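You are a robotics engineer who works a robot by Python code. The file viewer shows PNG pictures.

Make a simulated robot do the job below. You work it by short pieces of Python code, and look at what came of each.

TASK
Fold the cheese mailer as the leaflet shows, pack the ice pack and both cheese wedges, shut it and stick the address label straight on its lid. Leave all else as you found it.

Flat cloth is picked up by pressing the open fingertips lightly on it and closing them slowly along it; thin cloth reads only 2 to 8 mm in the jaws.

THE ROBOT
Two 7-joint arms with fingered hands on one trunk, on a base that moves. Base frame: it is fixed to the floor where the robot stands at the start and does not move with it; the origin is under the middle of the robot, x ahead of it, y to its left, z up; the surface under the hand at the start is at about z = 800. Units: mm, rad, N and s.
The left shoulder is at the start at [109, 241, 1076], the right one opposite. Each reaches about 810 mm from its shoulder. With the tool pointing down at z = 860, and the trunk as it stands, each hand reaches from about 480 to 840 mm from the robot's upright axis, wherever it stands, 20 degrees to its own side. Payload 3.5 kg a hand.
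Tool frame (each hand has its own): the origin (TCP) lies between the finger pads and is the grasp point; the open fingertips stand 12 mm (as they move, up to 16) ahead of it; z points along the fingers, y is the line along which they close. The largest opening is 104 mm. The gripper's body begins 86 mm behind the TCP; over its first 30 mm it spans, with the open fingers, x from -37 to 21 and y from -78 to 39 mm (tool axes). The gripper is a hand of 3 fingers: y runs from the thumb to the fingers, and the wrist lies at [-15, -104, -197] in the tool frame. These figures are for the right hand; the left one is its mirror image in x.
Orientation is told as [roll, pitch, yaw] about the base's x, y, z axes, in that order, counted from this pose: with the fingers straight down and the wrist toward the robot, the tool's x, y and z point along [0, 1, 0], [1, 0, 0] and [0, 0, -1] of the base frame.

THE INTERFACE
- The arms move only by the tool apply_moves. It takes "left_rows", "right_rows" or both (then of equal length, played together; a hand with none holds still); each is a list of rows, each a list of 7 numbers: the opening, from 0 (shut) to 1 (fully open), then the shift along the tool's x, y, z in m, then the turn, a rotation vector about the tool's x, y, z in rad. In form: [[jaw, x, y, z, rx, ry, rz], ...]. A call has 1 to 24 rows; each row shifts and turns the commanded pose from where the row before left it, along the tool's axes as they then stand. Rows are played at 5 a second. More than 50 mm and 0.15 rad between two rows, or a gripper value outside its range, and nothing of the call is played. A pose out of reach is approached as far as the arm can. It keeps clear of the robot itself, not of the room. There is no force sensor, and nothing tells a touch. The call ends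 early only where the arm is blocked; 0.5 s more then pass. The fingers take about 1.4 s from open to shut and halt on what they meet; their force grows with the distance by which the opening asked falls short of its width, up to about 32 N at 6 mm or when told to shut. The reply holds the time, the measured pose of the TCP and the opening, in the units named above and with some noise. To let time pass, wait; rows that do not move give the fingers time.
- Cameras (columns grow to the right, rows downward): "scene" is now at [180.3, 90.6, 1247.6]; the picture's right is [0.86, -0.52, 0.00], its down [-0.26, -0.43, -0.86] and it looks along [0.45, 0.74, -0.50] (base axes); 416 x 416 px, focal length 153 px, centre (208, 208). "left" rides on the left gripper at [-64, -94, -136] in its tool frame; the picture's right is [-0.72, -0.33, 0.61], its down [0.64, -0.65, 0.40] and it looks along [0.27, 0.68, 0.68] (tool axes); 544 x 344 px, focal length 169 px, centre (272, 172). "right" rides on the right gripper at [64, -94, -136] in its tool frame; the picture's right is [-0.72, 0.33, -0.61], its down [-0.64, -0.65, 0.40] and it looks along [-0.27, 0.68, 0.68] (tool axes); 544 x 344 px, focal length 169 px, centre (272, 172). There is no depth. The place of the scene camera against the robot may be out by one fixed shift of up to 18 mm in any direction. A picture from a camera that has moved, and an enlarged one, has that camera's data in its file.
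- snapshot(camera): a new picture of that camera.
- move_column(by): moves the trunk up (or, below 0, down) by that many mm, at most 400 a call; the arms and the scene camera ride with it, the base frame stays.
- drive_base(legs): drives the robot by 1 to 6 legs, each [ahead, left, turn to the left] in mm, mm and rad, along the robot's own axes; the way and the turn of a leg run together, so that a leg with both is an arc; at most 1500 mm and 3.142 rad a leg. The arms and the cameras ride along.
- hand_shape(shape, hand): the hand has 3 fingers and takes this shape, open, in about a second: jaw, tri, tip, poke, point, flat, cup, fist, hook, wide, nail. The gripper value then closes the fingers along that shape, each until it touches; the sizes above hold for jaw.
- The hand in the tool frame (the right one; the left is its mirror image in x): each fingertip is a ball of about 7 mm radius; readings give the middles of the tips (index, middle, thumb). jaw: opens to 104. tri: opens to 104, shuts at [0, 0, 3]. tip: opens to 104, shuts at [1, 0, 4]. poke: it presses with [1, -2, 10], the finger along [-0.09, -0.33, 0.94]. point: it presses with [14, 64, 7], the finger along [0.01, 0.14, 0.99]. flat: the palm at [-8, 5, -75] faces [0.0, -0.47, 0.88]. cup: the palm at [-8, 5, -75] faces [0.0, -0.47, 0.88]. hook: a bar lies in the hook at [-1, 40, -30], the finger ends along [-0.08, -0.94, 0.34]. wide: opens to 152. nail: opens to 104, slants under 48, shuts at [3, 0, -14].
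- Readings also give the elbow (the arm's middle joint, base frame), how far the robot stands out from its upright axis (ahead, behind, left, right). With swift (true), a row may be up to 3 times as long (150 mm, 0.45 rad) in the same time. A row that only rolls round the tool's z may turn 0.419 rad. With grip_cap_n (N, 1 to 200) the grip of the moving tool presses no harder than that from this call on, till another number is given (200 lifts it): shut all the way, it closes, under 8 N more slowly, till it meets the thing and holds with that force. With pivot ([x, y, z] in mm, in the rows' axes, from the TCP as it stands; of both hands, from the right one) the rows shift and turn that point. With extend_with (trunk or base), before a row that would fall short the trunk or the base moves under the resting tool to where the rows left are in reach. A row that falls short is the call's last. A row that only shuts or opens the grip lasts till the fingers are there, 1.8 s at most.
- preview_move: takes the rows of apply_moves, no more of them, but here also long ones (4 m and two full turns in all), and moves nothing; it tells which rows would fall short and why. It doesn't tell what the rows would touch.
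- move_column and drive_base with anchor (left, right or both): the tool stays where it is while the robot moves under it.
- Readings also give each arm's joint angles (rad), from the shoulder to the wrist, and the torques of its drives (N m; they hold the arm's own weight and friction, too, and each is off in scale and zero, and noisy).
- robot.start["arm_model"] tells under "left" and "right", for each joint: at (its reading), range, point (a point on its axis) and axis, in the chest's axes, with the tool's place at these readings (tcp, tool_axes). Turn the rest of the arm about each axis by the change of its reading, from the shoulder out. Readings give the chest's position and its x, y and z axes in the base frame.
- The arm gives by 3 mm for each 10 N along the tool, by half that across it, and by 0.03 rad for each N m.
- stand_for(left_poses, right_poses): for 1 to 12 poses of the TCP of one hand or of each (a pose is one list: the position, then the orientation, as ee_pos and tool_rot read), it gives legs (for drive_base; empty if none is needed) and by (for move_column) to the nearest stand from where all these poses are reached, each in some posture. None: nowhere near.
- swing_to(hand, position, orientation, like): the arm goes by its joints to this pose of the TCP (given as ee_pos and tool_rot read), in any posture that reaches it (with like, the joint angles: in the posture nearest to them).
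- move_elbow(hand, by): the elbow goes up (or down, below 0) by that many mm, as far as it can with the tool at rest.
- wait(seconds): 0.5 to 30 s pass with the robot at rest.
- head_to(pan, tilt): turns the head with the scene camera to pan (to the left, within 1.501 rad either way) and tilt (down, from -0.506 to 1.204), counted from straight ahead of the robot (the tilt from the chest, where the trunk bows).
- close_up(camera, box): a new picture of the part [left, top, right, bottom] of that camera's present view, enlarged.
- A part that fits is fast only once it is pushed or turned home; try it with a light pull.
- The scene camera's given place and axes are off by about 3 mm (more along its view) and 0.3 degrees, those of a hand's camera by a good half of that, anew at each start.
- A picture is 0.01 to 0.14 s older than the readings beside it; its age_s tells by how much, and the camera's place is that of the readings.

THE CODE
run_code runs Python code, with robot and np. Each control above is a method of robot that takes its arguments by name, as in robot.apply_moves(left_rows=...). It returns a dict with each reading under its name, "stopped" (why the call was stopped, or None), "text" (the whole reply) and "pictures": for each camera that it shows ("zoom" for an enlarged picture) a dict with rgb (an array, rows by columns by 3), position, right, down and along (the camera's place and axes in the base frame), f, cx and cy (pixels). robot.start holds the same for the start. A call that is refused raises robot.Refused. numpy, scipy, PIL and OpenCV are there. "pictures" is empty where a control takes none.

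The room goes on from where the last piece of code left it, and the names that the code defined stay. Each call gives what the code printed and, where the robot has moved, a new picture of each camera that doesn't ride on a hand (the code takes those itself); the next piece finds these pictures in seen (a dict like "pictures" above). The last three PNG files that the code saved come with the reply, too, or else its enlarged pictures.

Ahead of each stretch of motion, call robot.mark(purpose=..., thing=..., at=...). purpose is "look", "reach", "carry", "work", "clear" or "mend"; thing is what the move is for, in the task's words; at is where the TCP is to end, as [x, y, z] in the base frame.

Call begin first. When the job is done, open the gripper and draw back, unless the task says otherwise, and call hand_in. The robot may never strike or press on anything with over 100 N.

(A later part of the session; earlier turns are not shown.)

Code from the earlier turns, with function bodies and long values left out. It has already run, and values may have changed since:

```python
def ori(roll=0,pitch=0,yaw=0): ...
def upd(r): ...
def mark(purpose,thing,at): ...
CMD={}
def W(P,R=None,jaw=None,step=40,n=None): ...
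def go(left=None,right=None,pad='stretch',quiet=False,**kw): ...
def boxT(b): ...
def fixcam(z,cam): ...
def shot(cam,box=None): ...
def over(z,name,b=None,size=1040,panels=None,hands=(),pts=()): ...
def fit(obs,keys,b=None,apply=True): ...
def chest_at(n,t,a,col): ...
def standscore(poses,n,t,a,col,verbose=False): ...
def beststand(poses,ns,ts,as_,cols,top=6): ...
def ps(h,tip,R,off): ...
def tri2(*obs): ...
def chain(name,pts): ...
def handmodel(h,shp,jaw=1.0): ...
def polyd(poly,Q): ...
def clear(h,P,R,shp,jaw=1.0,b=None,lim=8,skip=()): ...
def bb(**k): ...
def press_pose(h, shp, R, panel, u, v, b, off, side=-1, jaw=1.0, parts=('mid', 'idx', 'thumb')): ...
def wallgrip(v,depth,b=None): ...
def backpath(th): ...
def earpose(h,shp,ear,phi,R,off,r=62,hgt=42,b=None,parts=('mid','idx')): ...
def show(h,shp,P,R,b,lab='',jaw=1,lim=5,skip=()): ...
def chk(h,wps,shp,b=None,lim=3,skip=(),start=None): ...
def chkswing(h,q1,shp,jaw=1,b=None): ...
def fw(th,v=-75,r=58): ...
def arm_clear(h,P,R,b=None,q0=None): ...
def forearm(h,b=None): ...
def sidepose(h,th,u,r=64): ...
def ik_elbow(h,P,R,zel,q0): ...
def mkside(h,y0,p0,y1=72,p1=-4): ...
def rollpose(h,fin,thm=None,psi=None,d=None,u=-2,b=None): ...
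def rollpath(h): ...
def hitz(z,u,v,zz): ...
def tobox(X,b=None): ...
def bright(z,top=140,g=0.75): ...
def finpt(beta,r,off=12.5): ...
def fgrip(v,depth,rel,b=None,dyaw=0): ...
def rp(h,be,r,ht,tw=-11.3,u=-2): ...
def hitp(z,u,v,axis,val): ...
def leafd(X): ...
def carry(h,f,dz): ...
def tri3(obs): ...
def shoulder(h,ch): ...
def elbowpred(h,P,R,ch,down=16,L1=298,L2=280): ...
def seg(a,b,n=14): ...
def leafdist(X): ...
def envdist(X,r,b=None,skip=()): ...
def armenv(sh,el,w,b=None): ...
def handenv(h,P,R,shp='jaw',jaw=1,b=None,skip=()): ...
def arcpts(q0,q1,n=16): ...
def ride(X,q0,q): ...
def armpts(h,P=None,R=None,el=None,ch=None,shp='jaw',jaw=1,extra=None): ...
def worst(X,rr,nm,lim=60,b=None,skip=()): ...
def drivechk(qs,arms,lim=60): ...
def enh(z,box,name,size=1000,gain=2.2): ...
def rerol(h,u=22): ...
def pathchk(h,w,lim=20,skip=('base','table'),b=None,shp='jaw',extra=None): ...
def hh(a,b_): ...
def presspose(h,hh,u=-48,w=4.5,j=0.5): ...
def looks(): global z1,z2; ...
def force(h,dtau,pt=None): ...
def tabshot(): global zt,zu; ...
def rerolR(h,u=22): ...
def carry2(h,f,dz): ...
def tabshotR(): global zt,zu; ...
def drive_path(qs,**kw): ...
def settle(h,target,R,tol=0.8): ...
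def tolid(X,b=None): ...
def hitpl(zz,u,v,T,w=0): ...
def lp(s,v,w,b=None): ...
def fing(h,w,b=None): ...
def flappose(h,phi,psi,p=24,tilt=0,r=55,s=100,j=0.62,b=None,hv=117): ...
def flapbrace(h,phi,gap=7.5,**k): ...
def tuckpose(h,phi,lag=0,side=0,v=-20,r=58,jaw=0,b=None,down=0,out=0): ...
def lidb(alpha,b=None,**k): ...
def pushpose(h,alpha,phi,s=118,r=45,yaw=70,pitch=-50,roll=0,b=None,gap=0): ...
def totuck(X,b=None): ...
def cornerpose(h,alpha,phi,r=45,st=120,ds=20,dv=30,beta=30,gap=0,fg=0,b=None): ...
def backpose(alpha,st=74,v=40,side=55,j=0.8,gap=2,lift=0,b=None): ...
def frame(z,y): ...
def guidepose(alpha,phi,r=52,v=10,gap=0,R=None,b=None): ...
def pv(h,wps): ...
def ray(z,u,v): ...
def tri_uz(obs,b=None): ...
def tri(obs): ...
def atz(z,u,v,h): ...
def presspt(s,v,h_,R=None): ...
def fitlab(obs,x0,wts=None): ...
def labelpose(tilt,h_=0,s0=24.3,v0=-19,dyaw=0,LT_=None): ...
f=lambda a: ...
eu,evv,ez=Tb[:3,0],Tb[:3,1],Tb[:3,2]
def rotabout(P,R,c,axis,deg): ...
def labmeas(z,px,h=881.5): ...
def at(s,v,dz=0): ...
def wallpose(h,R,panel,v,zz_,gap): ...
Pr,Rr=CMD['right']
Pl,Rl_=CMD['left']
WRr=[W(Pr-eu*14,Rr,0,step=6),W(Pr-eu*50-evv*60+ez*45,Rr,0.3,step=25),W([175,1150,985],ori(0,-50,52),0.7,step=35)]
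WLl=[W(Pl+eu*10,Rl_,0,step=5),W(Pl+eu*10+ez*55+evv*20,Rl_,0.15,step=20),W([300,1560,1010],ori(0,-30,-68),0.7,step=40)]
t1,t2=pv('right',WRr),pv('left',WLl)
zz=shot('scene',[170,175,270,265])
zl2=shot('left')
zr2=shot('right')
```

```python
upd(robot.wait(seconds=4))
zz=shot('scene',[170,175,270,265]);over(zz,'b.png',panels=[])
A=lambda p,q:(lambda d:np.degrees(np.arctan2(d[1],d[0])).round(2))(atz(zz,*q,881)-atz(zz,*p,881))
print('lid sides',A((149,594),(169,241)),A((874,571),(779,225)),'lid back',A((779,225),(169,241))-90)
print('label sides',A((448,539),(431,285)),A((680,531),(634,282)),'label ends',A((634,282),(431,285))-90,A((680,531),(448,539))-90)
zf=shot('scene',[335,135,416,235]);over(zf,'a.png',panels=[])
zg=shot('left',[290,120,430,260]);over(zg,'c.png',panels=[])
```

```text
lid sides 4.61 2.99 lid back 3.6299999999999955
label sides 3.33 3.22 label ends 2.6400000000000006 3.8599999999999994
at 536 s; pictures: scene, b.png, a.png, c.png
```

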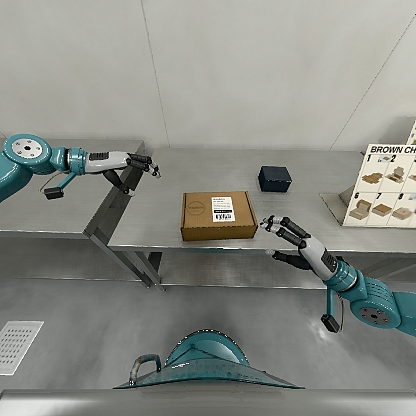

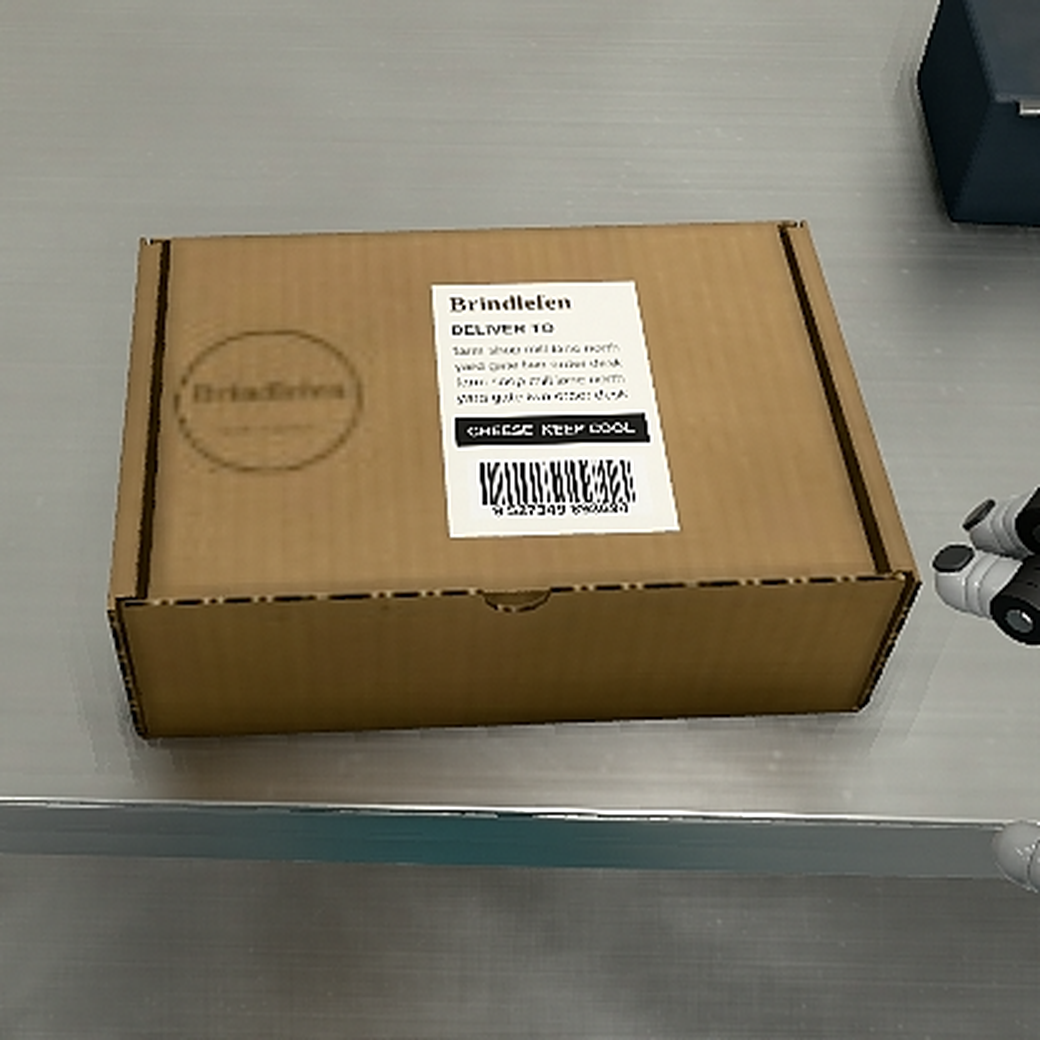

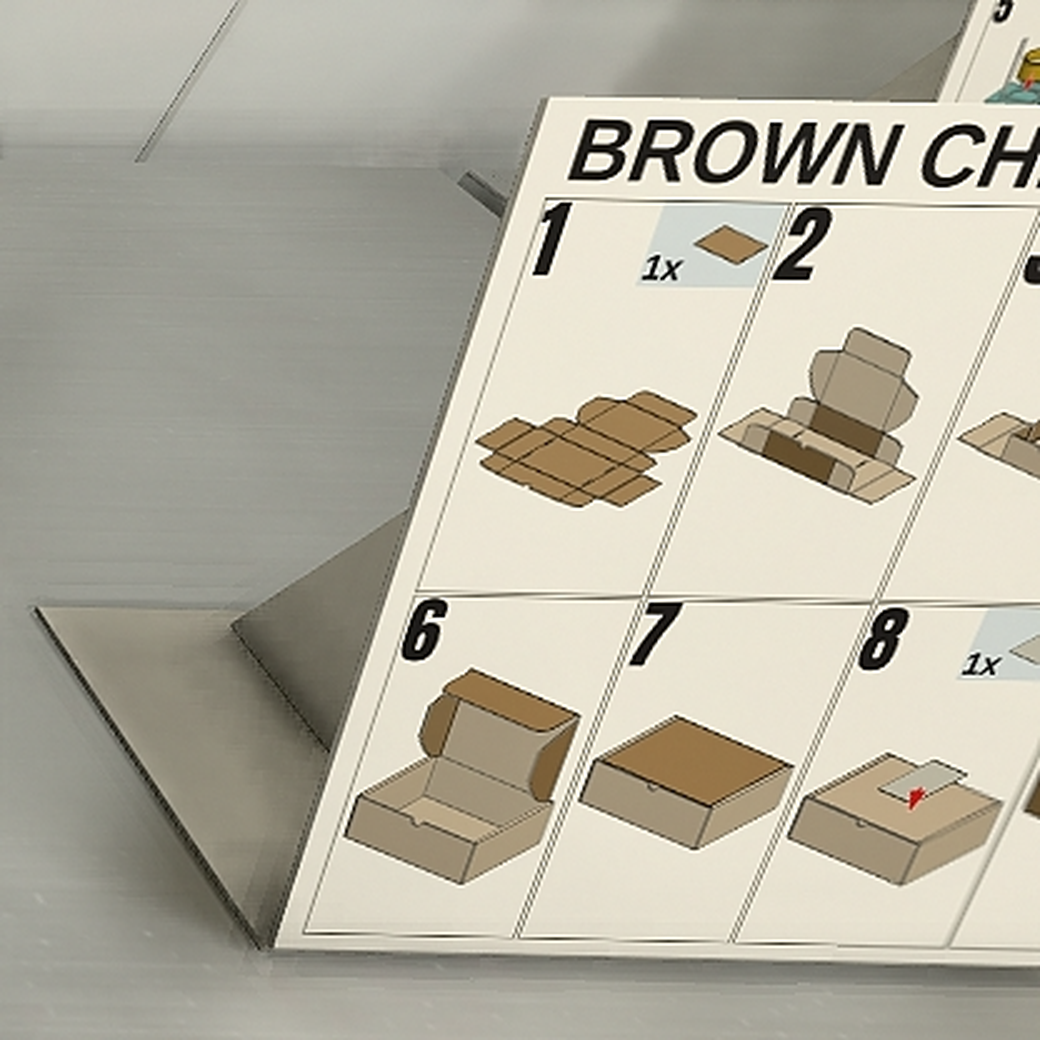

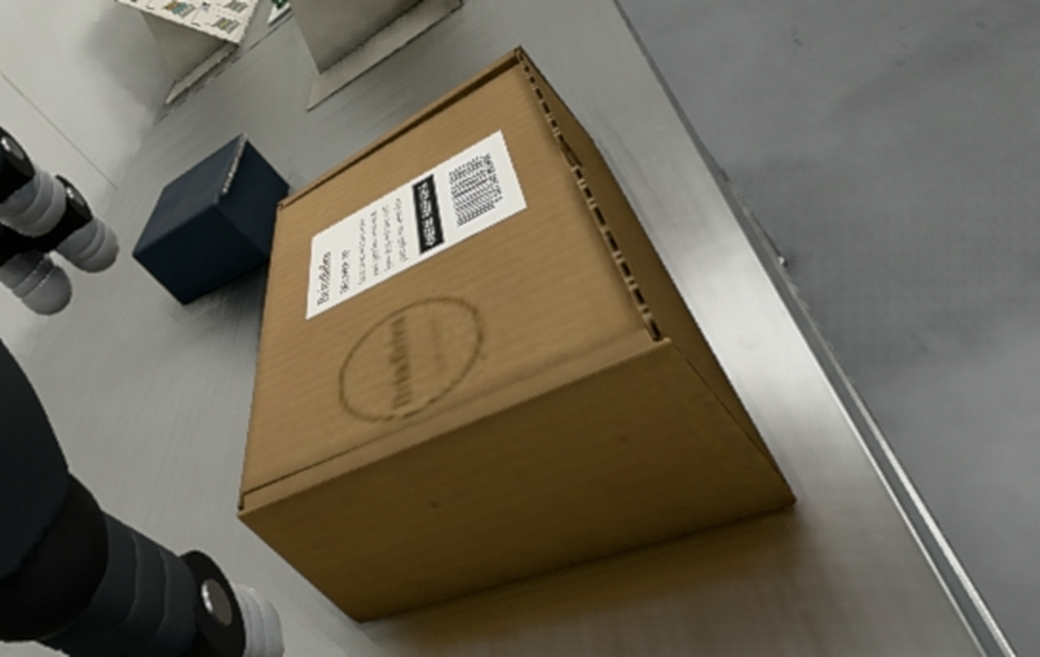

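Request:
hand_in()

```text
Handed in.
```

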